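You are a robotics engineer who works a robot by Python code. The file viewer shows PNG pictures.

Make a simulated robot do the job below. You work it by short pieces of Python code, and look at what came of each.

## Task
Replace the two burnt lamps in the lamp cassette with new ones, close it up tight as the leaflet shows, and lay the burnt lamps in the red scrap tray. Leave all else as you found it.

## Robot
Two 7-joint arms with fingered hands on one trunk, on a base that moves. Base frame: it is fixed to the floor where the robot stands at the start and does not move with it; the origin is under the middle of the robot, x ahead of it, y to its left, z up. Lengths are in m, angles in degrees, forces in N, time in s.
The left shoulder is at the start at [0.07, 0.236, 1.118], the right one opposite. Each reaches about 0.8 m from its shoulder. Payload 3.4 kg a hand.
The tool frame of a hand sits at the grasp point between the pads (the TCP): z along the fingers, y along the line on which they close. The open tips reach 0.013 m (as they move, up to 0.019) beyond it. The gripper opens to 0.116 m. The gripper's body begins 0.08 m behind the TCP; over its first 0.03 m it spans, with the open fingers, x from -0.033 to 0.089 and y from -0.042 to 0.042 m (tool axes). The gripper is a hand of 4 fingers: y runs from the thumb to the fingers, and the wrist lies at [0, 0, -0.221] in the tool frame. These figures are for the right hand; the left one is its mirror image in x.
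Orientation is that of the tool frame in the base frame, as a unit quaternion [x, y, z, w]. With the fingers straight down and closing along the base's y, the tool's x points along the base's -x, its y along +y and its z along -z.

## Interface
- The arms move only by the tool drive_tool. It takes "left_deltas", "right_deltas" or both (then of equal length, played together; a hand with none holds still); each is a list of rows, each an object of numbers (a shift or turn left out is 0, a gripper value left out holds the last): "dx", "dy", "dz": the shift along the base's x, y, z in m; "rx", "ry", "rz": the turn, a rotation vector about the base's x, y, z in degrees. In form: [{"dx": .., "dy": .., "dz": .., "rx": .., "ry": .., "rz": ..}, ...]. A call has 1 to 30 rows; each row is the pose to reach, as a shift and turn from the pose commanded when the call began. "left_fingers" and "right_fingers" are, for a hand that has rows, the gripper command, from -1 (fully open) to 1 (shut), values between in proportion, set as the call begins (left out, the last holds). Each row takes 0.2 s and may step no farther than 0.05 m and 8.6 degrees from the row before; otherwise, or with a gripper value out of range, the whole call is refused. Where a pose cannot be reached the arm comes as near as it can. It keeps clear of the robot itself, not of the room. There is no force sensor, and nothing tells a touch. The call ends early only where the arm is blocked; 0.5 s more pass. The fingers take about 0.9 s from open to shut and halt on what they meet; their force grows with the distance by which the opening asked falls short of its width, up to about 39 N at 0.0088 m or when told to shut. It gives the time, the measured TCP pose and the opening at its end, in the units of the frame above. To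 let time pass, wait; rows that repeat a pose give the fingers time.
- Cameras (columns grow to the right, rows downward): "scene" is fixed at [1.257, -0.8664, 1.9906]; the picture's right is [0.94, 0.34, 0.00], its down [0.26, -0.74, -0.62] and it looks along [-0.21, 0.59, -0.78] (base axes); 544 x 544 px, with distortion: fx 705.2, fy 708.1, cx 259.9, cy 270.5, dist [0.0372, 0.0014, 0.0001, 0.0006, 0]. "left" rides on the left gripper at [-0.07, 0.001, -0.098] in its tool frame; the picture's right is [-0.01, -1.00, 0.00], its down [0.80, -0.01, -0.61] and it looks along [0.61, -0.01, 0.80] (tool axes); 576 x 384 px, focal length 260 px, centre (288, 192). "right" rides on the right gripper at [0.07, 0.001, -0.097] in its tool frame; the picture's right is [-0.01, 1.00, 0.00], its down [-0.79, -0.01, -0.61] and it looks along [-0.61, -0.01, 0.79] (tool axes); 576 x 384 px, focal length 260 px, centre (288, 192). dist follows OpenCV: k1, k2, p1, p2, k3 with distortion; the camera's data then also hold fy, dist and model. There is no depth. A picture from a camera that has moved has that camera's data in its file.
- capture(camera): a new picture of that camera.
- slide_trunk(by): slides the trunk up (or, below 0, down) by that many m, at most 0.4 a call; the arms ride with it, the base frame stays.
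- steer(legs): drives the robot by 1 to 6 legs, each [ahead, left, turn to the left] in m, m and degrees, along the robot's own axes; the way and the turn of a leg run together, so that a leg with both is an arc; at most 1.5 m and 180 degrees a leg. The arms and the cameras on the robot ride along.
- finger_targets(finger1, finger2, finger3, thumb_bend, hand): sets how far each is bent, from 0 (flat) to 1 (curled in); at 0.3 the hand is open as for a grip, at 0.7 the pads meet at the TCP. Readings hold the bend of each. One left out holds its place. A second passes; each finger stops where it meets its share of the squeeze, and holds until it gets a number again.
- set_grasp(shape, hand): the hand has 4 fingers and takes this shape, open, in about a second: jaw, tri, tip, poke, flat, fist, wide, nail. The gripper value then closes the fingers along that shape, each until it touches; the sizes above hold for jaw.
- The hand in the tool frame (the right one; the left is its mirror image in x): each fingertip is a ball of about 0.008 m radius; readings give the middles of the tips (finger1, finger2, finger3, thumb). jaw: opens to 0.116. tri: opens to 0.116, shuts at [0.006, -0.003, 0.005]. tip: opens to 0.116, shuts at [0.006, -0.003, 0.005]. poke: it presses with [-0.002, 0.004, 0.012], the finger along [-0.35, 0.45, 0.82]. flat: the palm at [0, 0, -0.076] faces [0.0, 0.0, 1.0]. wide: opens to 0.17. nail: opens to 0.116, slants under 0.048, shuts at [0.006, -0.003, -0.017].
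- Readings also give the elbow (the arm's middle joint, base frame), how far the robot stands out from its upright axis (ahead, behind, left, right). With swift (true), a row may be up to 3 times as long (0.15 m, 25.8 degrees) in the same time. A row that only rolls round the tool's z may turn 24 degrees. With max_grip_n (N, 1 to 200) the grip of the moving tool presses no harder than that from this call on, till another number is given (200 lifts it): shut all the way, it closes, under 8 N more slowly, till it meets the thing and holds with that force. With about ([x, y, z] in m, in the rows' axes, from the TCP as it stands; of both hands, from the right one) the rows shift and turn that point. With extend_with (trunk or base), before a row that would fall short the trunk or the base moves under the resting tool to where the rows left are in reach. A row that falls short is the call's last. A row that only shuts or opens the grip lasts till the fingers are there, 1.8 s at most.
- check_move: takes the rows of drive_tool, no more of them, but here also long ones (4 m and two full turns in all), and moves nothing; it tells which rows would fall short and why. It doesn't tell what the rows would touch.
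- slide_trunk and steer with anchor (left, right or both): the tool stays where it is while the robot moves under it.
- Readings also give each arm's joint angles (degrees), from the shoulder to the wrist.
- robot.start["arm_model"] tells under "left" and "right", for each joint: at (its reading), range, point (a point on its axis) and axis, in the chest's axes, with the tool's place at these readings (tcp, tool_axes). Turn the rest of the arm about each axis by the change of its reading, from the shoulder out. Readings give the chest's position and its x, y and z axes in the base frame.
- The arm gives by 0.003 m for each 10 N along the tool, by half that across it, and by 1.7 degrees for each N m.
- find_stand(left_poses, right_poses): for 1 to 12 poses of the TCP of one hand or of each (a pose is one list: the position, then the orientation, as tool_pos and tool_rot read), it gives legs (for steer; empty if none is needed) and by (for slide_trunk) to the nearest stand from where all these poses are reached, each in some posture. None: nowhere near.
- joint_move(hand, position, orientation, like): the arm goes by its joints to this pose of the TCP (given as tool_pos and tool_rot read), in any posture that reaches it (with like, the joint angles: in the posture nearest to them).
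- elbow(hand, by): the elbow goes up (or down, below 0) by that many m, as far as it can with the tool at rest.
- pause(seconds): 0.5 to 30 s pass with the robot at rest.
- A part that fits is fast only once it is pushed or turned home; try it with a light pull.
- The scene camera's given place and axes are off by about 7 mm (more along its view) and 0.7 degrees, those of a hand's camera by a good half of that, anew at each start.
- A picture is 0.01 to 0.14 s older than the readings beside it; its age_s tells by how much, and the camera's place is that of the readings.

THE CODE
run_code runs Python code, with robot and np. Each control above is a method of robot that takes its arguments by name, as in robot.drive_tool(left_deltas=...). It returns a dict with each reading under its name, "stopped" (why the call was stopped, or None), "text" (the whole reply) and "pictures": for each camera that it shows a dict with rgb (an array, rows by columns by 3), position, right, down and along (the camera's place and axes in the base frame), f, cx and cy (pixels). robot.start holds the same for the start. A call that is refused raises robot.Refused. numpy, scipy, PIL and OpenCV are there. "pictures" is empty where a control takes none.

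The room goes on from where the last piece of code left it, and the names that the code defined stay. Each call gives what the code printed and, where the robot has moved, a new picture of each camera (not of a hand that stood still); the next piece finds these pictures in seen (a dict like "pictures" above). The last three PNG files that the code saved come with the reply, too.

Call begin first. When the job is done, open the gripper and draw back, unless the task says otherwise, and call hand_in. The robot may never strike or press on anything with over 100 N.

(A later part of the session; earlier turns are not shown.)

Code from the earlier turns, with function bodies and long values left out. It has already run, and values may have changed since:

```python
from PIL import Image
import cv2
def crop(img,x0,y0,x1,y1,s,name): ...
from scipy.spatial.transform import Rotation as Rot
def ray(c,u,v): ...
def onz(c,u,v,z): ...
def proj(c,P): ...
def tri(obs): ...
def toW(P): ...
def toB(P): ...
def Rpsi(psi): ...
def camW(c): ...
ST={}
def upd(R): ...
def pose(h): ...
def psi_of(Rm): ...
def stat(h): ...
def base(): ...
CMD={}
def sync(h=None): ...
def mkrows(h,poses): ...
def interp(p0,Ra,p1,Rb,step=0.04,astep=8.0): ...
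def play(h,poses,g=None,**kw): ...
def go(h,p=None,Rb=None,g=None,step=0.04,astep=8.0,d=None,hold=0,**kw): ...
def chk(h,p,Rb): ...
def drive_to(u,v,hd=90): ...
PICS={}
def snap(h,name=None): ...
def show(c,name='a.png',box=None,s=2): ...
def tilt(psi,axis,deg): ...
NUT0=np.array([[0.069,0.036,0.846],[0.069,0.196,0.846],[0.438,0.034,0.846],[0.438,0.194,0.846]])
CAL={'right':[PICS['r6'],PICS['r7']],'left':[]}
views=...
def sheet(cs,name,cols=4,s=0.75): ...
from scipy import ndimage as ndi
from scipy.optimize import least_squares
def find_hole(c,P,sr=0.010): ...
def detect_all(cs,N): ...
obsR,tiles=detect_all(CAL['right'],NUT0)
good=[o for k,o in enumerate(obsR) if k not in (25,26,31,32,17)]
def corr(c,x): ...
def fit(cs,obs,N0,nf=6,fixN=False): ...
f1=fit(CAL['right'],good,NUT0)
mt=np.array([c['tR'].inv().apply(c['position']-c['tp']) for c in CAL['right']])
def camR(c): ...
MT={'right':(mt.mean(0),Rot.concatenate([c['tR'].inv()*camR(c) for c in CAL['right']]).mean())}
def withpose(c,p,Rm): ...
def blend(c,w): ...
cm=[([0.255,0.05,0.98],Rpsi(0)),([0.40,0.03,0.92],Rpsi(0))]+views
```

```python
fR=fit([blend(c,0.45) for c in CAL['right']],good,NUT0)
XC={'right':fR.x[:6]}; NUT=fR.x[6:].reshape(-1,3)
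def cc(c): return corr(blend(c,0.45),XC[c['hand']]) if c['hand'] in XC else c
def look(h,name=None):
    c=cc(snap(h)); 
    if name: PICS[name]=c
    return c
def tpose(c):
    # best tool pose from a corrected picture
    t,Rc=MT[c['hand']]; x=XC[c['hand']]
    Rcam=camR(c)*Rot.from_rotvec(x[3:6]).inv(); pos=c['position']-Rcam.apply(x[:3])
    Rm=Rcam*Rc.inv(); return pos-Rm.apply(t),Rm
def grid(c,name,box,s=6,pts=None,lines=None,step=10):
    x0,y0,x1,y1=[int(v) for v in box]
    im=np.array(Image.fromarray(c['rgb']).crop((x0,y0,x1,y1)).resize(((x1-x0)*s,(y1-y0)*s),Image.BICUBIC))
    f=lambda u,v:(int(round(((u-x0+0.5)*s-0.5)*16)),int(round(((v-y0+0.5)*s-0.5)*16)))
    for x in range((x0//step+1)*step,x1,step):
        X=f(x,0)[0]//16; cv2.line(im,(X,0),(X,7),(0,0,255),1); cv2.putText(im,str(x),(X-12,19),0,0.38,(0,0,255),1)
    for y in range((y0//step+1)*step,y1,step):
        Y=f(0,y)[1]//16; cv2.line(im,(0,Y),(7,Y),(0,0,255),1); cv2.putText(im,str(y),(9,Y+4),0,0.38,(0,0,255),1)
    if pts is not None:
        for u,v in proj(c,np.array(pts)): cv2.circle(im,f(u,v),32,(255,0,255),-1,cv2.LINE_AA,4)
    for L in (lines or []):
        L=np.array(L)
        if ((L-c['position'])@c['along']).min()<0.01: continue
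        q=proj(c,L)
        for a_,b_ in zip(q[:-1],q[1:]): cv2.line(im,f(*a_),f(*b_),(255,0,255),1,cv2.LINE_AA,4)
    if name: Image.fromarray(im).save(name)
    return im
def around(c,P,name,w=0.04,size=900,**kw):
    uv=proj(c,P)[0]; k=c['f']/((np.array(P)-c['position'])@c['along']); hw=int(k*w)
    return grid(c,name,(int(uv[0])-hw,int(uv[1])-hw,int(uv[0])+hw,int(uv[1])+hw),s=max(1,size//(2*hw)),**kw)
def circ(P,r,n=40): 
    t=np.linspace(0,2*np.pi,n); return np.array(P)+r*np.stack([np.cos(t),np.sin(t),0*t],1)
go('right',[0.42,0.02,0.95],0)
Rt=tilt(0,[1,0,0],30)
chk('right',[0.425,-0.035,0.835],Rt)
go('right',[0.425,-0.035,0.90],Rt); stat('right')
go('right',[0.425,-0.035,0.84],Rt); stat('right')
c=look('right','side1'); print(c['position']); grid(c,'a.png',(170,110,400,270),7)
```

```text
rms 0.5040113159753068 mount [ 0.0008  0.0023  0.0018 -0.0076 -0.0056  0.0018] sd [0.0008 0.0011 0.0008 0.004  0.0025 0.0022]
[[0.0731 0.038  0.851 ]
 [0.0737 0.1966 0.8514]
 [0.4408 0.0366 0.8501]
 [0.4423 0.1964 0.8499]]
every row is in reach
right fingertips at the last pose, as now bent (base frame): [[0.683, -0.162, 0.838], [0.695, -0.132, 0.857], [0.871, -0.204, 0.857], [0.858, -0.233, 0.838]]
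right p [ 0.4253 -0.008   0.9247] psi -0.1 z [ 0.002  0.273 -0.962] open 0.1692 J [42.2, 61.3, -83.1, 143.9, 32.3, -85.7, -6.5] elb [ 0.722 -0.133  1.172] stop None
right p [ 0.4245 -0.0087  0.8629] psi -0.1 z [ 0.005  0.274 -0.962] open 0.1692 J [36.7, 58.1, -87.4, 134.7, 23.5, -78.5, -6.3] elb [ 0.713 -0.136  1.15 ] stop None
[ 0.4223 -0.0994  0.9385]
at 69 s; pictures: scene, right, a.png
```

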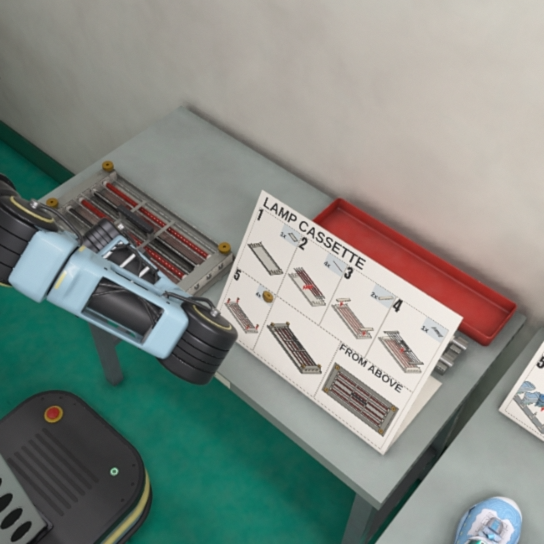

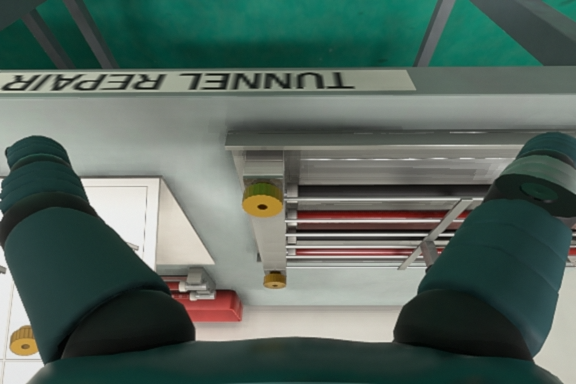

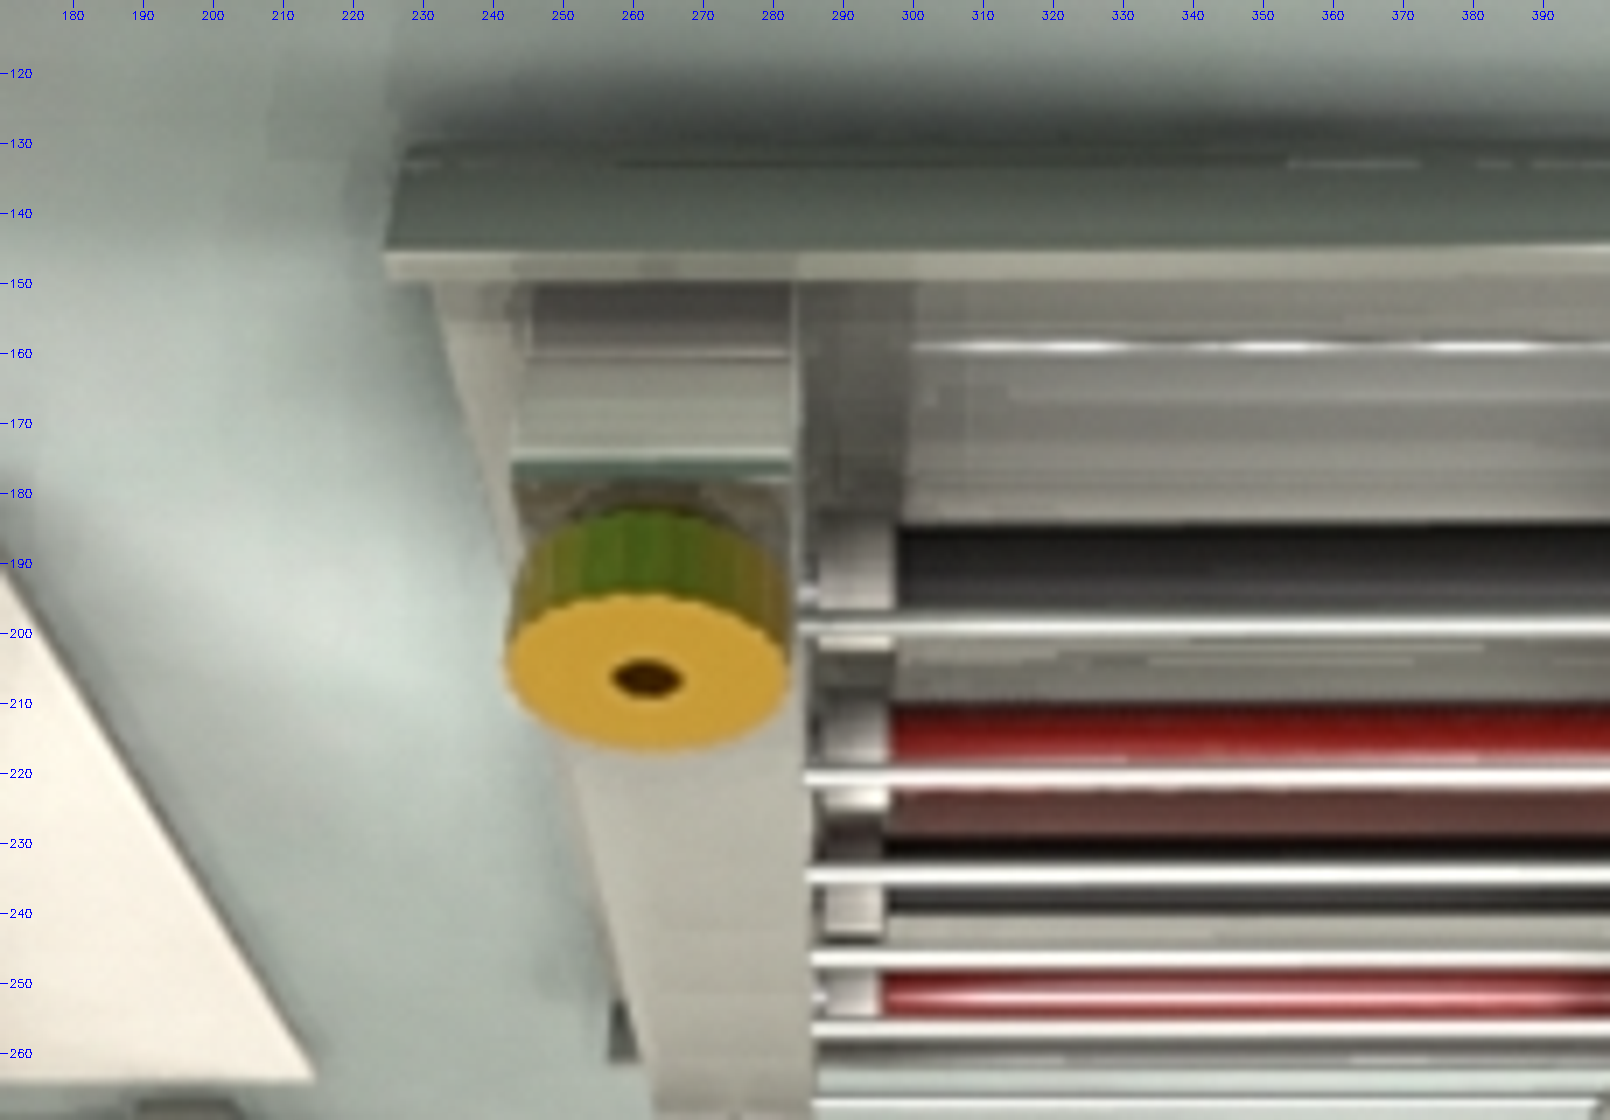

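```python
sync()
class Short(Exception): pass
def play(h,poses,g=None,tol=0.005,**kw):
    R=None
    for i in range(0,len(poses),30):
        ch=poses[i:i+30]; a={h+'_deltas':mkrows(h,ch)}
        if g is not None: a[h+'_fingers']=float(g)
        R=upd(robot.drive_tool(**a,**kw)); CMD[h]=(np.array(ch[-1][0],float),ch[-1][1])
        p,Rm=pose(h); e=np.linalg.norm(p-CMD[h][0]); ea=np.degrees((Rm*CMD[h][1].inv()).magnitude())
        if R['stopped'] or e>tol or ea>3:
            print('SHORT',R['stopped'],'err',p-CMD[h][0],ea); print(R['text'][:500]); stat(h); sync(h); raise Short()
    return R
def onv(c,u,v,vv):
    o,d=ray(c,u,v); return o+d*(vv-o[1])/d[1]
def onu(c,u,v,uu):
    o,d=ray(c,u,v); return o+d*(uu-o[0])/d[0]
c=PICS['side1']; c7=cc(PICS['r7']); c6=cc(PICS['r6'])
P=onz(c,262,206.6,0.8502);print('hole',P)
print('dia',onz(c,241.6,205,.8502),onz(c,282.5,205,.8502),onz(c,257,206.6,.8502),onz(c,267,206.6,.8502))
f_=onz(c,262,194.2,.8502);print('front top',f_,'front bottom',onv(c,262,182.5,f_[1]))
print('rail top corner',tri([(c,224.3,145.5),(c7,204.7,81.3),(c6,53.3,40.5)]))
print('guard corner',tri([(c,242.7,178),(c7,217.5,104.5)]))
for y in (178,175,160.5): print(y,onv(c,243,y,0.0255))
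print('rail bottom',onv(c,228,130,0.014))
grid(c7,'a.png',(195,65,315,165),10)
grid(c6,'b.png',(40,30,160,130),10)
```

```text
hole [0.441  0.0359 0.8502]
dia [0.4534 0.034  0.8502] [0.4282 0.0342 0.8502] [0.4441 0.0359 0.8502] [0.4379 0.0359 0.8502]
front top [0.4398 0.0228 0.8502] front bottom [0.4403 0.0228 0.8415]
rail top corner (array([0.4648, 0.0163, 0.8153]), [0.001, 0.0001, 0.0009])
guard corner (array([0.4532, 0.0273, 0.8342]), [0.0002, 0.0002])
178 [0.4528 0.0255 0.8357]
175 [0.4531 0.0255 0.8332]
160.5 [0.4544 0.0255 0.8208]
rail bottom [0.4643 0.014  0.8041]
at 69 s; pictures: a.png, b.png
```

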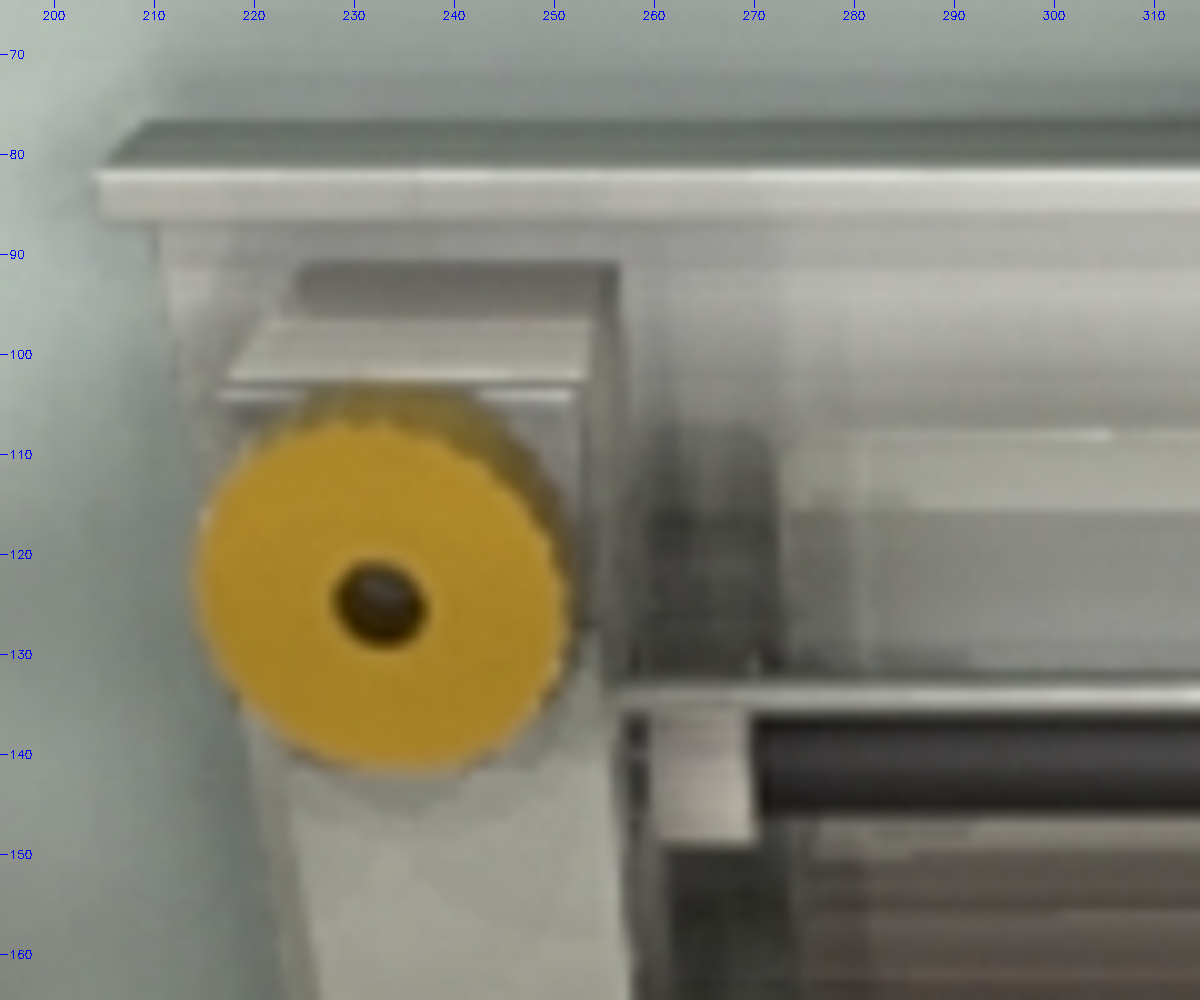

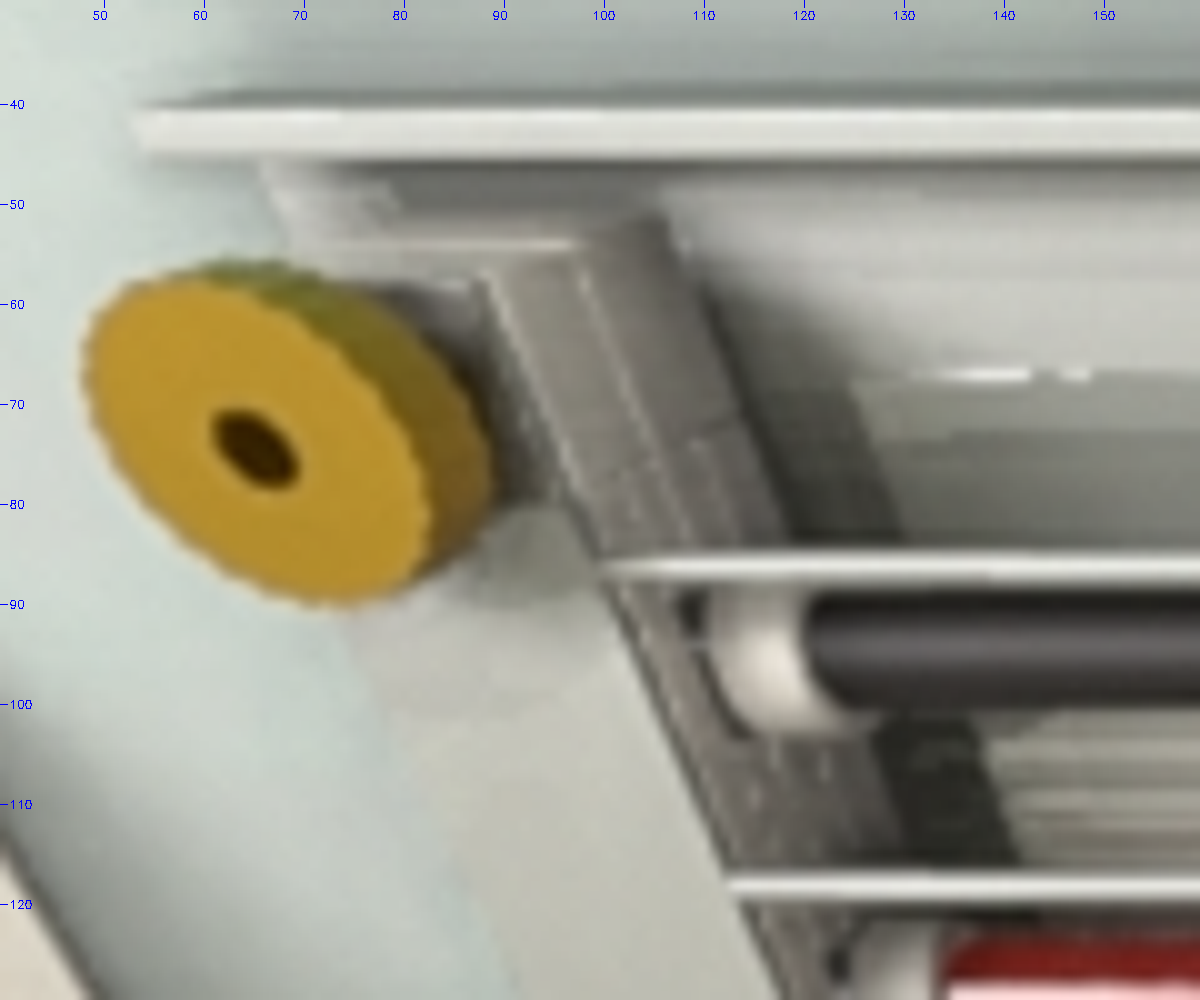

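```python
go('right',d=[0,0.02,0.08]); go('right',[0.38,0.06,0.98],0); stat('right')
def grip(h,g,n=3,**kw):
    R=play(h,[CMD[h]]*n,g,**kw); return R
ims=[]
for sh in ('tri','tip','nail','jaw'):
    upd(robot.set_grasp(shape=sh,hand='right'))
    for g in (0.0,0.4,0.57,0.8,1.0):
        grip('right',g)
        print(sh,g,ST['right_opening'],(np.array(ST['right_fingertips'])*1000).round(1).tolist(),ST['right_bend'])
        if g in(0.0,0.57,1.0): ims.append(snap('right')['rgb'])
sheet(ims,'a.png',3,0.9)
```

```text
right p [0.3775 0.0601 0.9815] psi 0.3 z [-0.003  0.002 -1.   ] open 0.1692 J [56.0, 43.0, -70.6, 122.3, 66.6, -98.1, -16.5] elb [ 0.663 -0.056  1.172] stop None
tri 0.0 0.057 [[18.3, 36.6, 5.3], [-19.4, 36.1, 5.4], [-19.0, -34.8, 4.9], [19.3, -37.3, 3.5]] [0.5, 0.5, 0.5, 0.5]
tri 0.4 0.0347 [[18.3, 24.8, 3.6], [-18.9, 25.1, 4.4], [-18.5, -25.0, 4.2], [19.6, -24.9, 3.8]] [0.59, 0.59, 0.59, 0.58]
tri 0.57 0.0234 [[20.4, 18.8, 4.3], [-19.0, 18.7, 4.9], [-18.4, -18.3, 4.8], [19.6, -20.1, 3.6]] [0.62, 0.62, 0.62, 0.61]
tri 0.8 0.0122 [[18.7, 12.4, 5.0], [-18.7, 13.2, 4.1], [-19.6, -13.4, 3.9], [19.3, -14.9, 4.1]] [0.67, 0.67, 0.67, 0.66]
tri 1.0 0.0 [[18.6, 4.8, 4.3], [-18.2, 4.3, 4.2], [-18.9, -5.1, 4.1], [19.5, -3.9, 2.1]] [0.72, 0.72, 0.72, 0.74]
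tip 0.0 0.0583 [[18.5, 36.6, 5.4], [-18.7, 37.0, 4.9], [-19.7, -36.9, 5.0], [18.8, -36.8, 5.3]] [0.5, 0.5, 0.5, 0.5]
tip 0.4 0.0342 [[19.3, 25.6, 4.8], [-19.0, 25.0, 5.2], [-18.6, -25.2, 5.6], [19.4, -24.9, 4.6]] [0.58, 0.58, 0.58, 0.58]
tip 0.57 0.0236 [[18.3, 19.7, 4.2], [-18.8, 19.0, 5.6], [-19.3, -20.0, 5.4], [19.2, -20.8, 5.2]] [0.62, 0.62, 0.62, 0.62]
tip 0.8 0.0116 [[18.6, 12.9, 4.5], [-19.1, 12.8, 4.2], [-18.6, -14.0, 4.7], [18.9, -13.9, 4.8]] [0.66, 0.67, 0.67, 0.66]
tip 1.0 0.0001 [[18.8, 6.8, 5.3], [-19.3, 3.2, 4.9], [-18.9, -3.6, 2.4], [18.9, -2.7, 3.3]] [0.71, 0.72, 0.72, 0.71]
nail 0.0 0.058 [[18.7, 33.8, -6.6], [-19.8, 34.3, -7.8], [-19.4, -34.2, -7.1], [19.2, -36.5, -6.8]] [0.53, 0.53, 0.53, 0.48]
nail 0.4 0.0338 [[18.7, 25.4, -16.9], [-18.4, 23.7, -16.9], [-18.5, -23.9, -16.6], [18.9, -24.4, -16.9]] [0.62, 0.62, 0.62, 0.48]
nail 0.57 0.0245 [[18.8, 19.8, -17.7], [-18.9, 19.5, -16.8], [-18.6, -19.9, -16.8], [19.5, -19.7, -16.4]] [0.66, 0.66, 0.66, 0.48]
nail 0.8 0.0121 [[18.9, 13.3, -17.8], [-18.6, 13.6, -17.8], [-19.7, -13.5, -18.0], [19.0, -13.8, -18.0]] [0.72, 0.72, 0.72, 0.48]
nail 1.0 0.0 [[19.3, 5.2, -17.7], [-19.9, 4.1, -19.5], [-19.7, -4.3, -18.8], [18.8, -3.3, -18.7]] [0.77, 0.77, 0.78, 0.56]
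jaw 0.0 0.0575 [[19.4, 36.3, 5.6], [-19.5, 36.8, 5.6], [-19.2, -36.3, 4.9], [19.0, -36.3, 4.4]] [0.5, 0.5, 0.5, 0.5]
jaw 0.4 0.0351 [[18.8, 24.4, 5.1], [-18.8, 25.0, 4.9], [-19.1, -24.7, 4.3], [19.0, -25.0, 5.6]] [0.58, 0.58, 0.58, 0.58]
jaw 0.57 0.0238 [[19.2, 20.3, 5.0], [-19.4, 19.7, 5.3], [-19.5, -19.9, 4.7], [19.2, -20.6, 5.2]] [0.62, 0.62, 0.62, 0.61]
jaw 0.8 0.0112 [[19.8, 12.6, 5.5], [-18.7, 14.7, 4.4], [-19.4, -12.9, 4.3], [19.5, -13.1, 3.6]] [0.66, 0.66, 0.66, 0.66]
jaw 1.0 0.0 [[18.5, 4.9, 5.1], [-18.5, 4.5, 4.0], [-19.4, -4.6, 3.6], [19.0, -3.7, 3.5]] [0.71, 0.72, 0.72, 0.73]
at 105 s; pictures: scene, right, a.png
```

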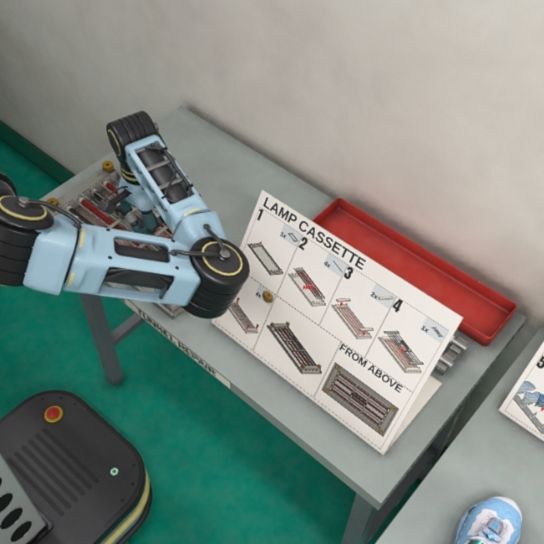

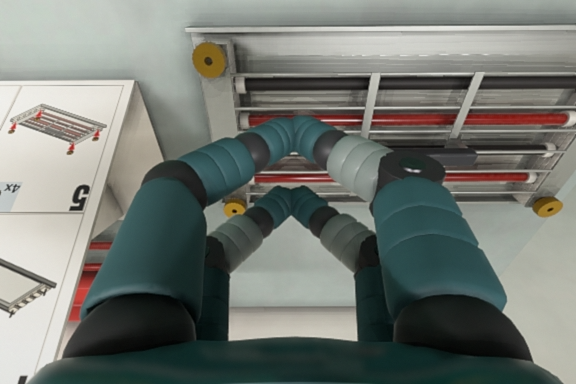

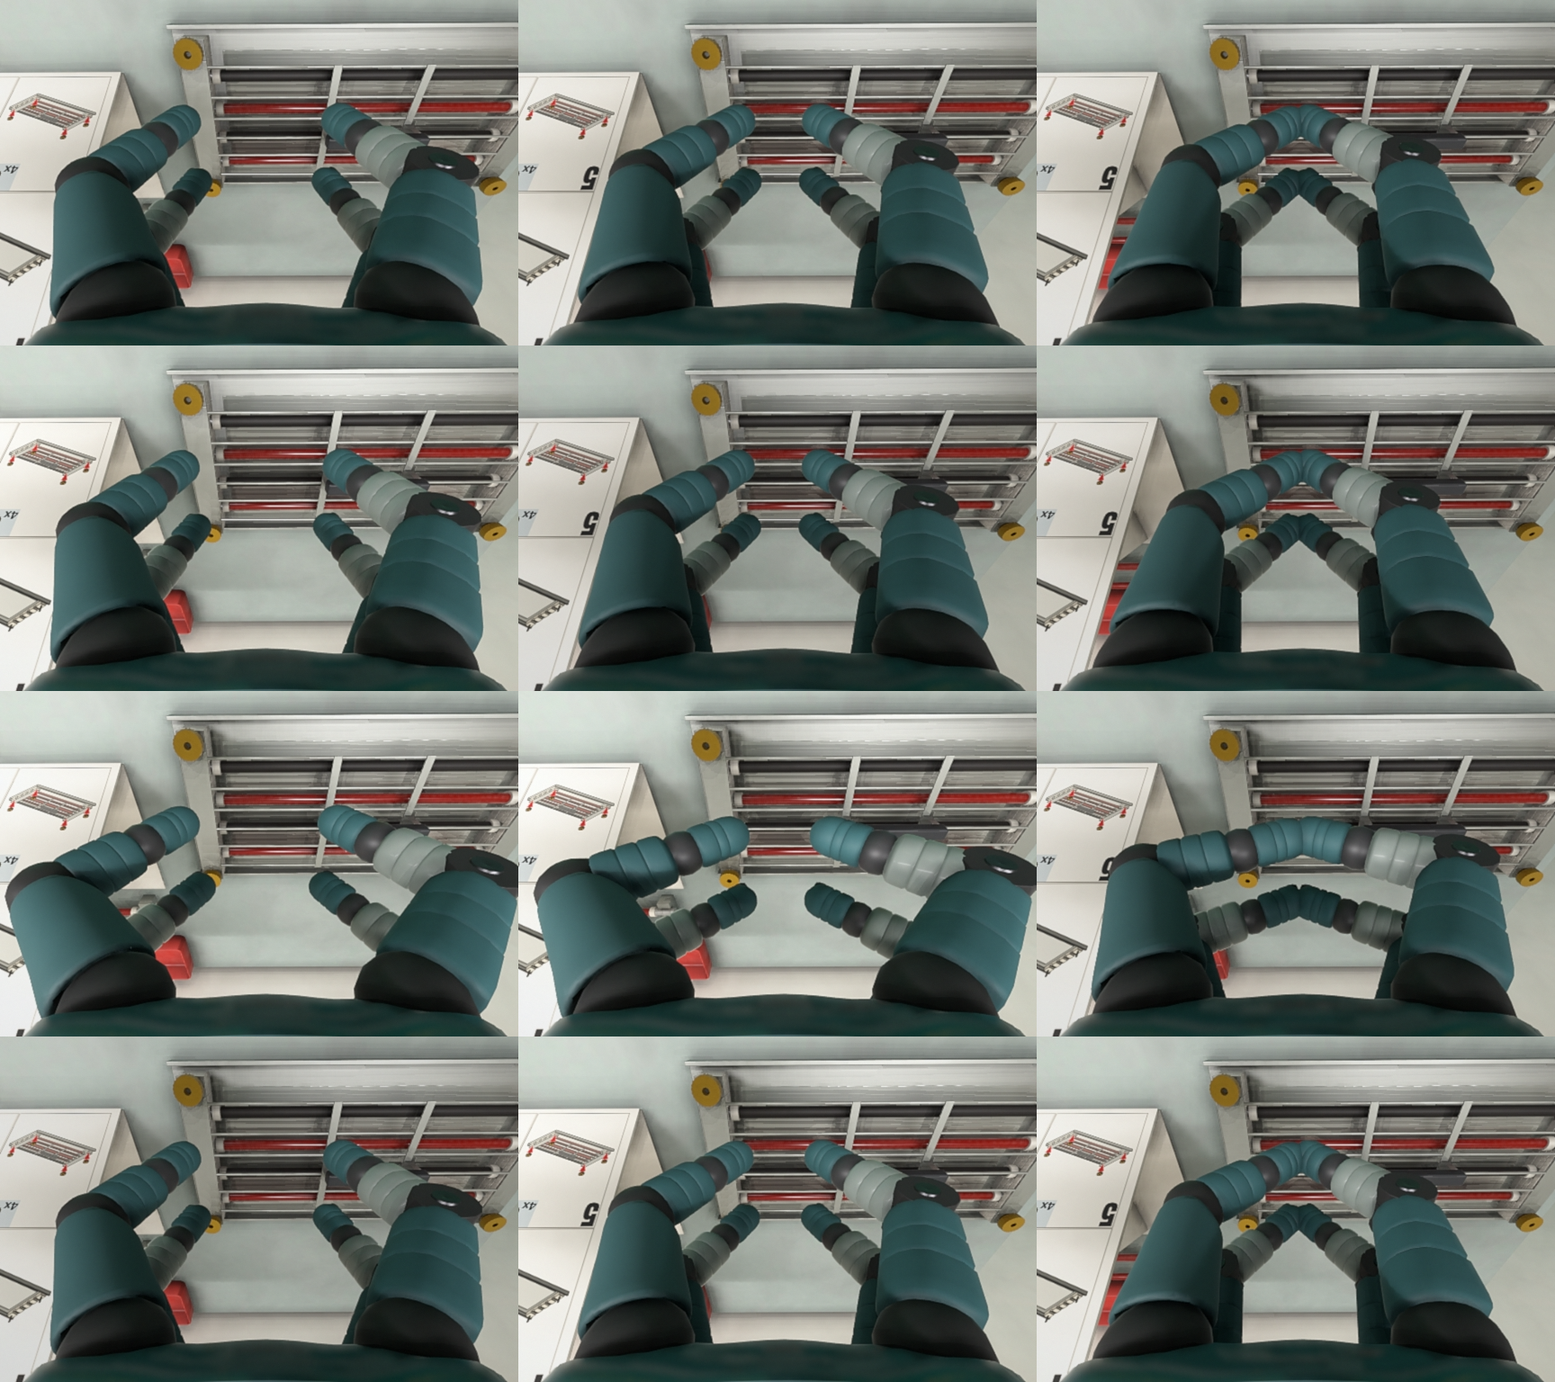

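```python
go('right',[0.42,0.05,1.10],0,g=0.0)
drive_to(0.08,-0.32,113)
stat('left');stat('right')
go('right',[0.36,0.16,1.0],-90); stat('right')
c=look('right','lf1'); show(c,'a.png',s=2)
```

```text
base [ 0.2594 -0.3126  0.    ] 90.2 chest [ 0.2589 -0.3087  1.2829] [-0.791, 0.149]
None
base [ 0.0808 -0.324   0.    ] 113.8 chest [ 0.0787 -0.3176  1.2827] [-0.789, 0.151]
left p [-0.4108 -0.14    1.1045] psi 23.8 z [-0.001 -0.002 -1.   ] open 0.116 J [91.0, 92.1, -82.5, 123.4, -85.3, 97.1, -58.5] elb [-0.421 -0.443  1.289] stop None
right p [0.0837 0.0747 1.1022] psi 23.6 z [ 0.  0. -1.] open 0.0573 J [75.4, 52.8, -66.5, 129.3, 90.5, -104.4, -15.0] elb [0.38  0.086 1.247] stop None
right p [0.3623 0.1622 1.0014] psi -90.1 z [ 0.004  0.003 -1.   ] open 0.0576 J [61.5, 103.8, -77.3, 120.0, 87.8, -73.6, 41.0] elb [ 0.53  -0.082  1.308] stop None
at 113 s; pictures: scene, right, left, a.png
```

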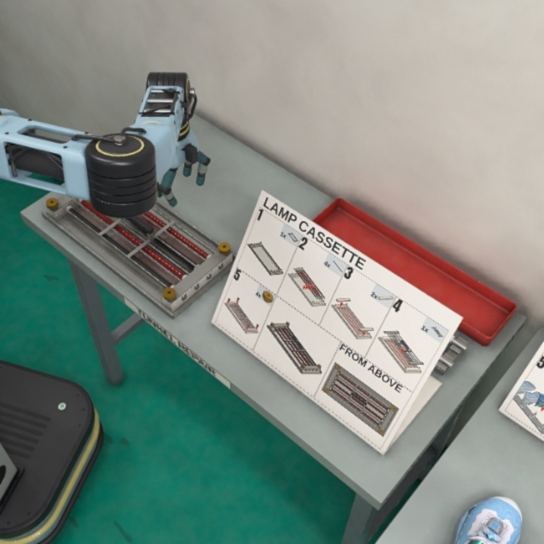

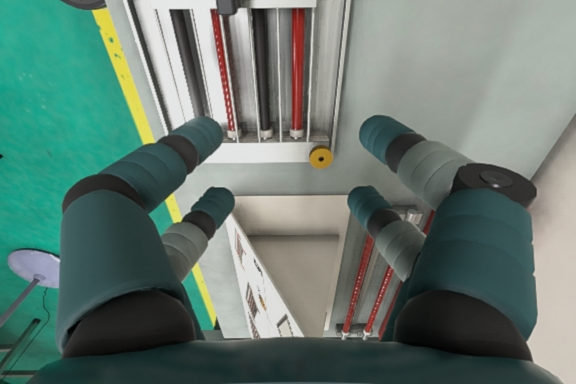

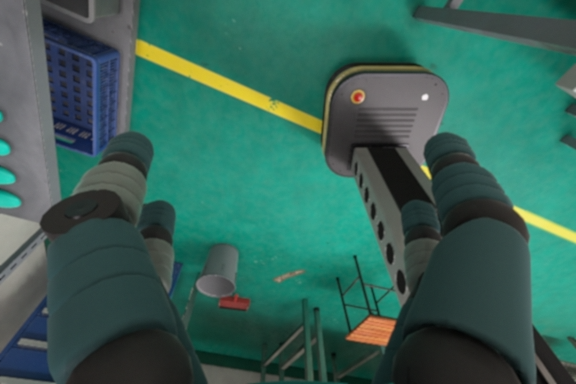

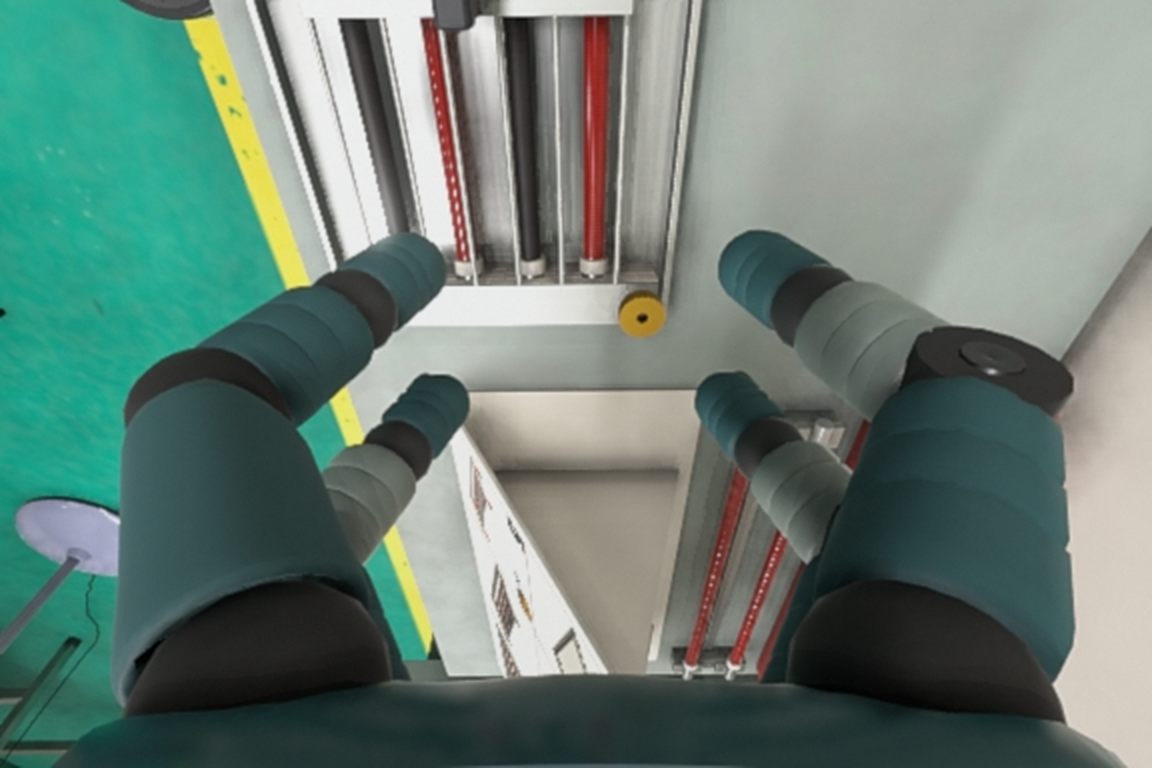

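```python
def nut_xy(c,P,z=None):
    f=find_hole(c,np.array(P))
    if f is None: return None
    return onz(c,*f[0],P[2] if z is None else z)
print(nut_xy(c,NUT[3]),NUT[3])
def G(op): return 1-2*op/0.116
go('right',[0.441,0.0366,0.93],-90,g=G(0.045)); stat('right')
c=look('right'); print(nut_xy(c,NUT[2]),NUT[2],tpose(c)[0])
go('right',[0.441,0.0366,0.875],-90,step=0.015); stat('right')
c=look('right'); print(nut_xy(c,NUT[2]),NUT[2],tpose(c)[0])
show(c,'a.png',s=2)
```

```text
[0.442  0.1965 0.8499] [0.4423 0.1964 0.8499]
right p [0.4402 0.0344 0.9291] psi -90.0 z [ 0.002  0.002 -1.   ] open 0.0446 J [52.5, 125.5, -98.1, 131.3, 79.2, -46.6, 32.3] elb [ 0.527 -0.167  1.362] stop None
[0.4413 0.037  0.8501] [0.4408 0.0366 0.8501] [0.4404 0.0345 0.9295]
right p [0.441  0.0373 0.874 ] psi -90.0 z [ 0.002  0.002 -1.   ] open 0.0446 J [50.7, 115.4, -104.7, 124.4, 71.4, -39.3, 39.3] elb [ 0.536 -0.128  1.338] stop None
[0.4412 0.0372 0.8501] [0.4408 0.0366 0.8501] [0.4408 0.0365 0.8745]
at 117 s; pictures: scene, right, a.png
```

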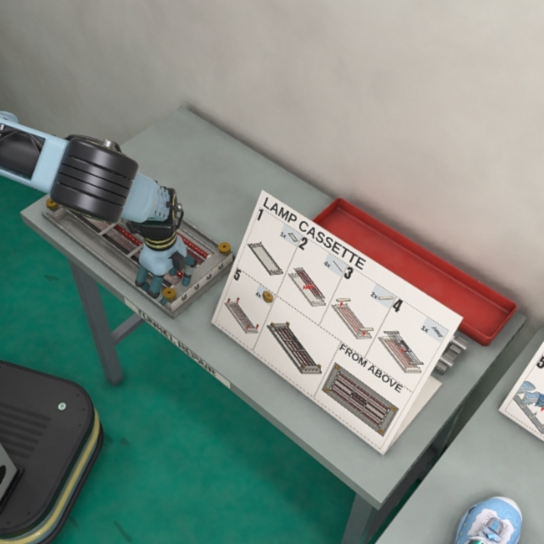

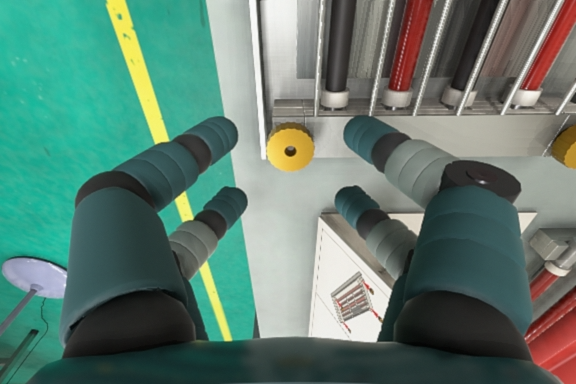

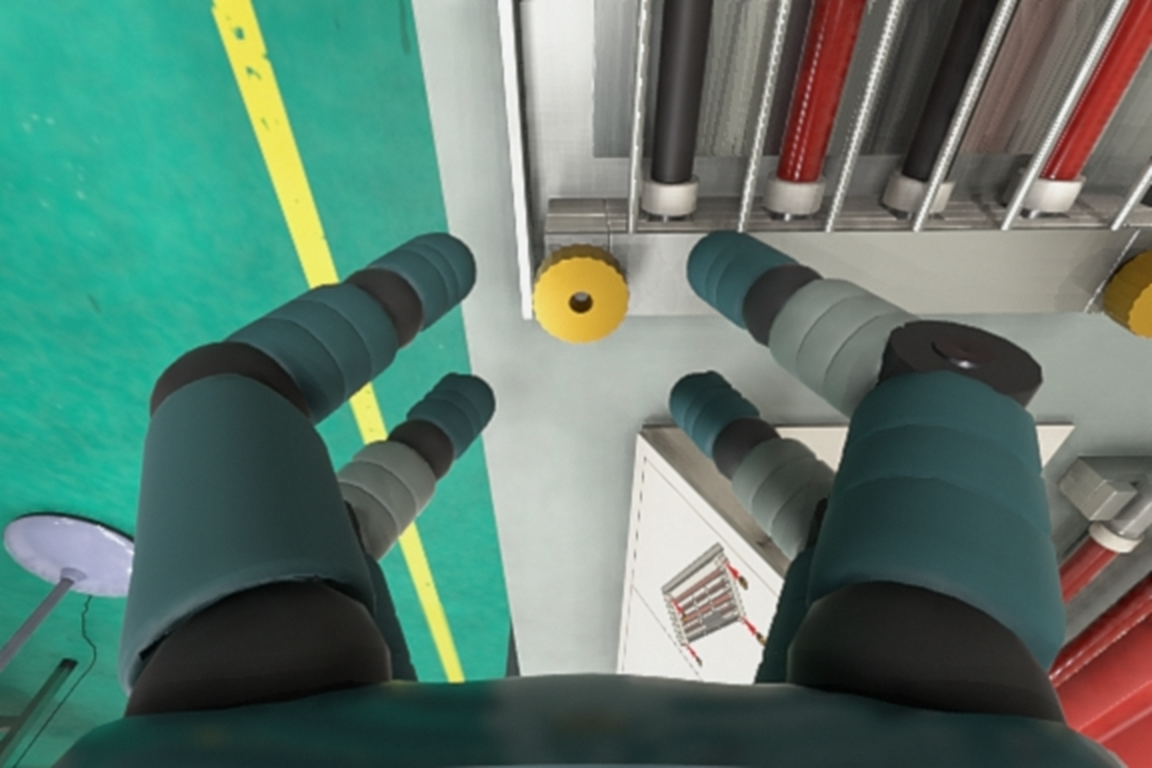

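```python
def ball(c,P,r=0.008):
    d=P-c['position'];d/=np.linalg.norm(d);e1=np.cross(d,[0.3,0.5,0.8]);e1/=np.linalg.norm(e1);e2=np.cross(d,e1);t=np.linspace(0,2*np.pi,40)[:,None]
    return P+r*(np.cos(t)*e1+np.sin(t)*e2)
def tips(h='right'): return (np.array(ST[h+'_fingertips'])*1000).round(1).tolist()
p,Rm=tpose(c)
grid(c,'a.png',(180,90,400,240),6,lines=[ball(c,p+Rm.apply([sx*0.019,sy*0.0305,0.005])) for sx in(1,-1) for sy in (1,-1)]+[circ([0.4412,0.0372,0.8502],0.0127),circ([0.4412,0.0372,0.8412],0.0127)])
go('right',[0.441,0.0368,0.851],step=0.01); stat('right')
grip('right',1.0,n=6,max_grip_n=10); print(tips(),ST['right_opening'],ST['right_bend']); stat('right')
c=look('right'); print(nut_xy(c,NUT[2]),tpose(c)[0]); grid(c,'b.png',(180,90,400,240),6)
```

```text
right p [0.4395 0.036  0.8502] psi -90.0 z [ 0.002  0.002 -1.   ] open 0.0446 J [50.0, 110.8, -107.3, 121.1, 68.2, -36.4, 42.7] elb [ 0.534 -0.108  1.326] stop None
[[18.9, 6.9, 4.5], [-18.8, 6.9, 5.6], [-18.5, -6.5, 4.7], [18.2, -4.9, 4.2]] 0.0003 [0.7, 0.71, 0.71, 0.7]
right p [0.4403 0.0366 0.8505] psi -90.0 z [ 0.002  0.002 -1.   ] open 0.0003 J [50.0, 110.9, -107.3, 121.0, 68.1, -36.4, 42.7] elb [ 0.534 -0.108  1.326] stop None
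[0.4414 0.0376 0.8501] [0.4408 0.0366 0.8513]
at 120 s; pictures: scene, right, a.png, b.png
```

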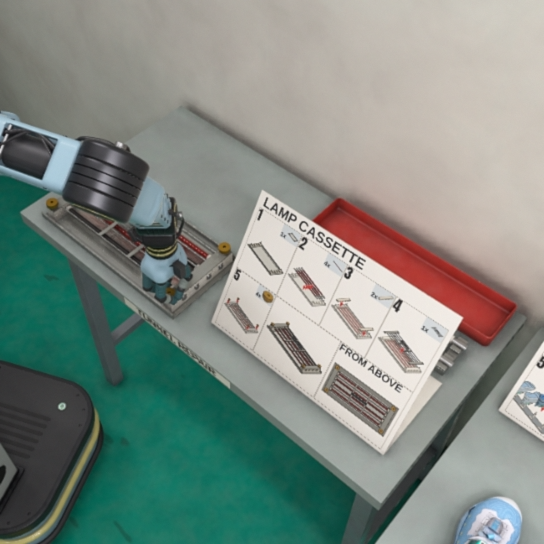

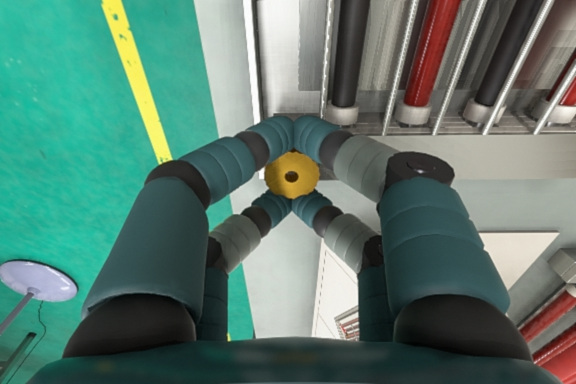

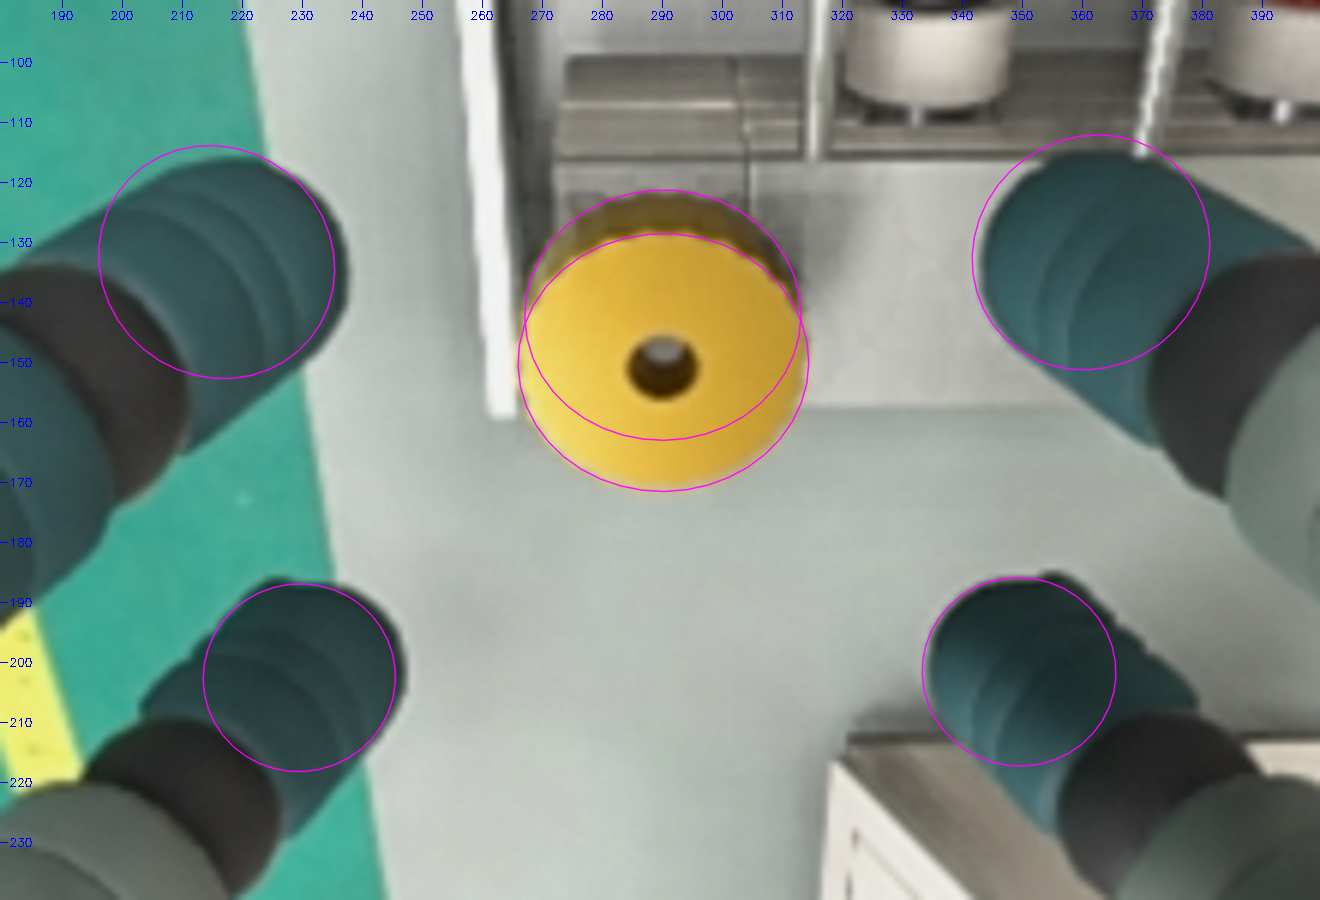

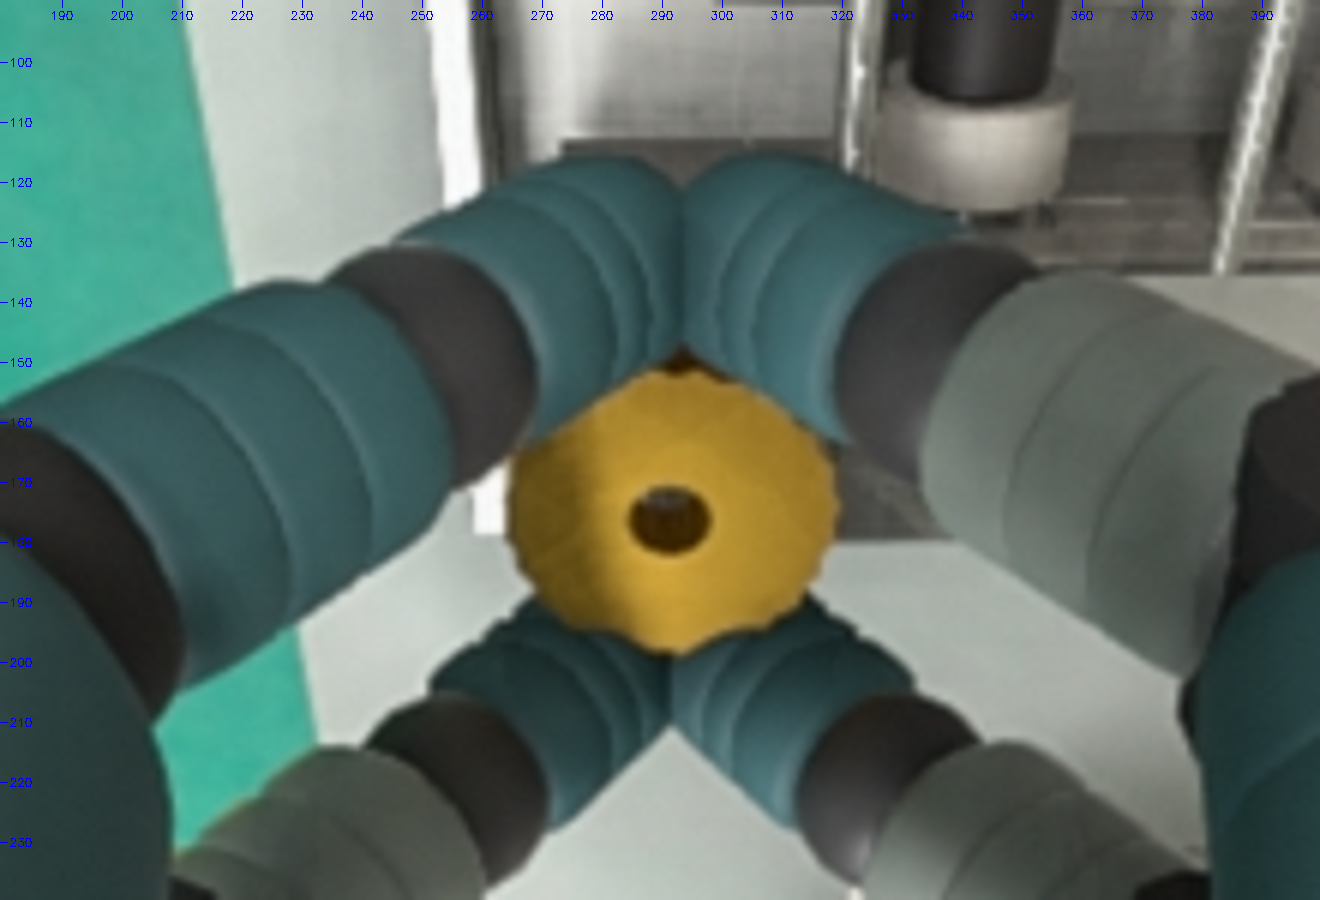

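```python
def unwrap(c,P,r0=0.008,r1=0.016,n=720,m=48,z=None):
    t=np.radians(np.arange(n)*360/n); rr=np.linspace(r0,r1,m)
    Q=np.stack([P[0]+np.outer(rr,np.cos(t)),P[1]+np.outer(rr,np.sin(t)),np.full((m,n),P[2])],-1).reshape(-1,3)
    q=proj(c,Q).reshape(m,n,2).astype(np.float32)
    return cv2.remap(c['rgb'],q[...,0],q[...,1],cv2.INTER_CUBIC)
grip('right',1.0,n=5,max_grip_n=200); print(tips(),ST['right_opening'],ST['right_bend'])
ims=[];cs=[]
for ps in (-90,-85,-80,-75,-70,-65):
    go('right',Rb=ps); c=look('right'); cs.append(c); print(ps,nut_xy(c,NUT[2]),tips(),psi_of(tpose(c)[1]))
    ims.append(grid(c,None,(250,135,335,215),7))
sheet(ims,'a.png',3,1)
```

```text
[[18.7, 5.5, 3.6], [-19.1, 4.1, 3.9], [-18.7, -0.2, 3.2], [19.3, -2.3, 3.2]] 0.0003 [0.71, 0.72, 0.73, 0.7]
-90 [0.442  0.0381 0.8501] [[18.7, 5.5, 3.6], [-19.1, 4.1, 3.9], [-18.7, -0.2, 3.2], [19.3, -2.3, 3.2]] -89.9896462239139
-85 None [[18.7, 5.5, 3.6], [-19.1, 4.1, 3.9], [-18.7, -0.2, 3.2], [19.3, -2.3, 3.2]] -85.23506111544654
-80 None [[18.7, 5.5, 3.6], [-19.1, 4.1, 3.9], [-18.7, -0.2, 3.2], [19.3, -2.3, 3.2]] -80.19010348686311
-75 None [[18.7, 5.5, 3.6], [-19.1, 4.1, 3.9], [-18.7, -0.2, 3.2], [19.3, -2.3, 3.2]] -75.19621566611777
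-70 [0.4401 0.0372 0.8501] [[18.7, 5.5, 3.6], [-19.1, 4.1, 3.9], [-18.7, -0.2, 3.2], [19.3, -2.3, 3.2]] -70.28174498017552
-65 [0.4406 0.0375 0.8501] [[18.7, 5.5, 3.6], [-19.1, 4.1, 3.9], [-18.7, -0.2, 3.2], [19.3, -2.3, 3.2]] -65.22910444355169
at 125 s; pictures: scene, right, a.png
```

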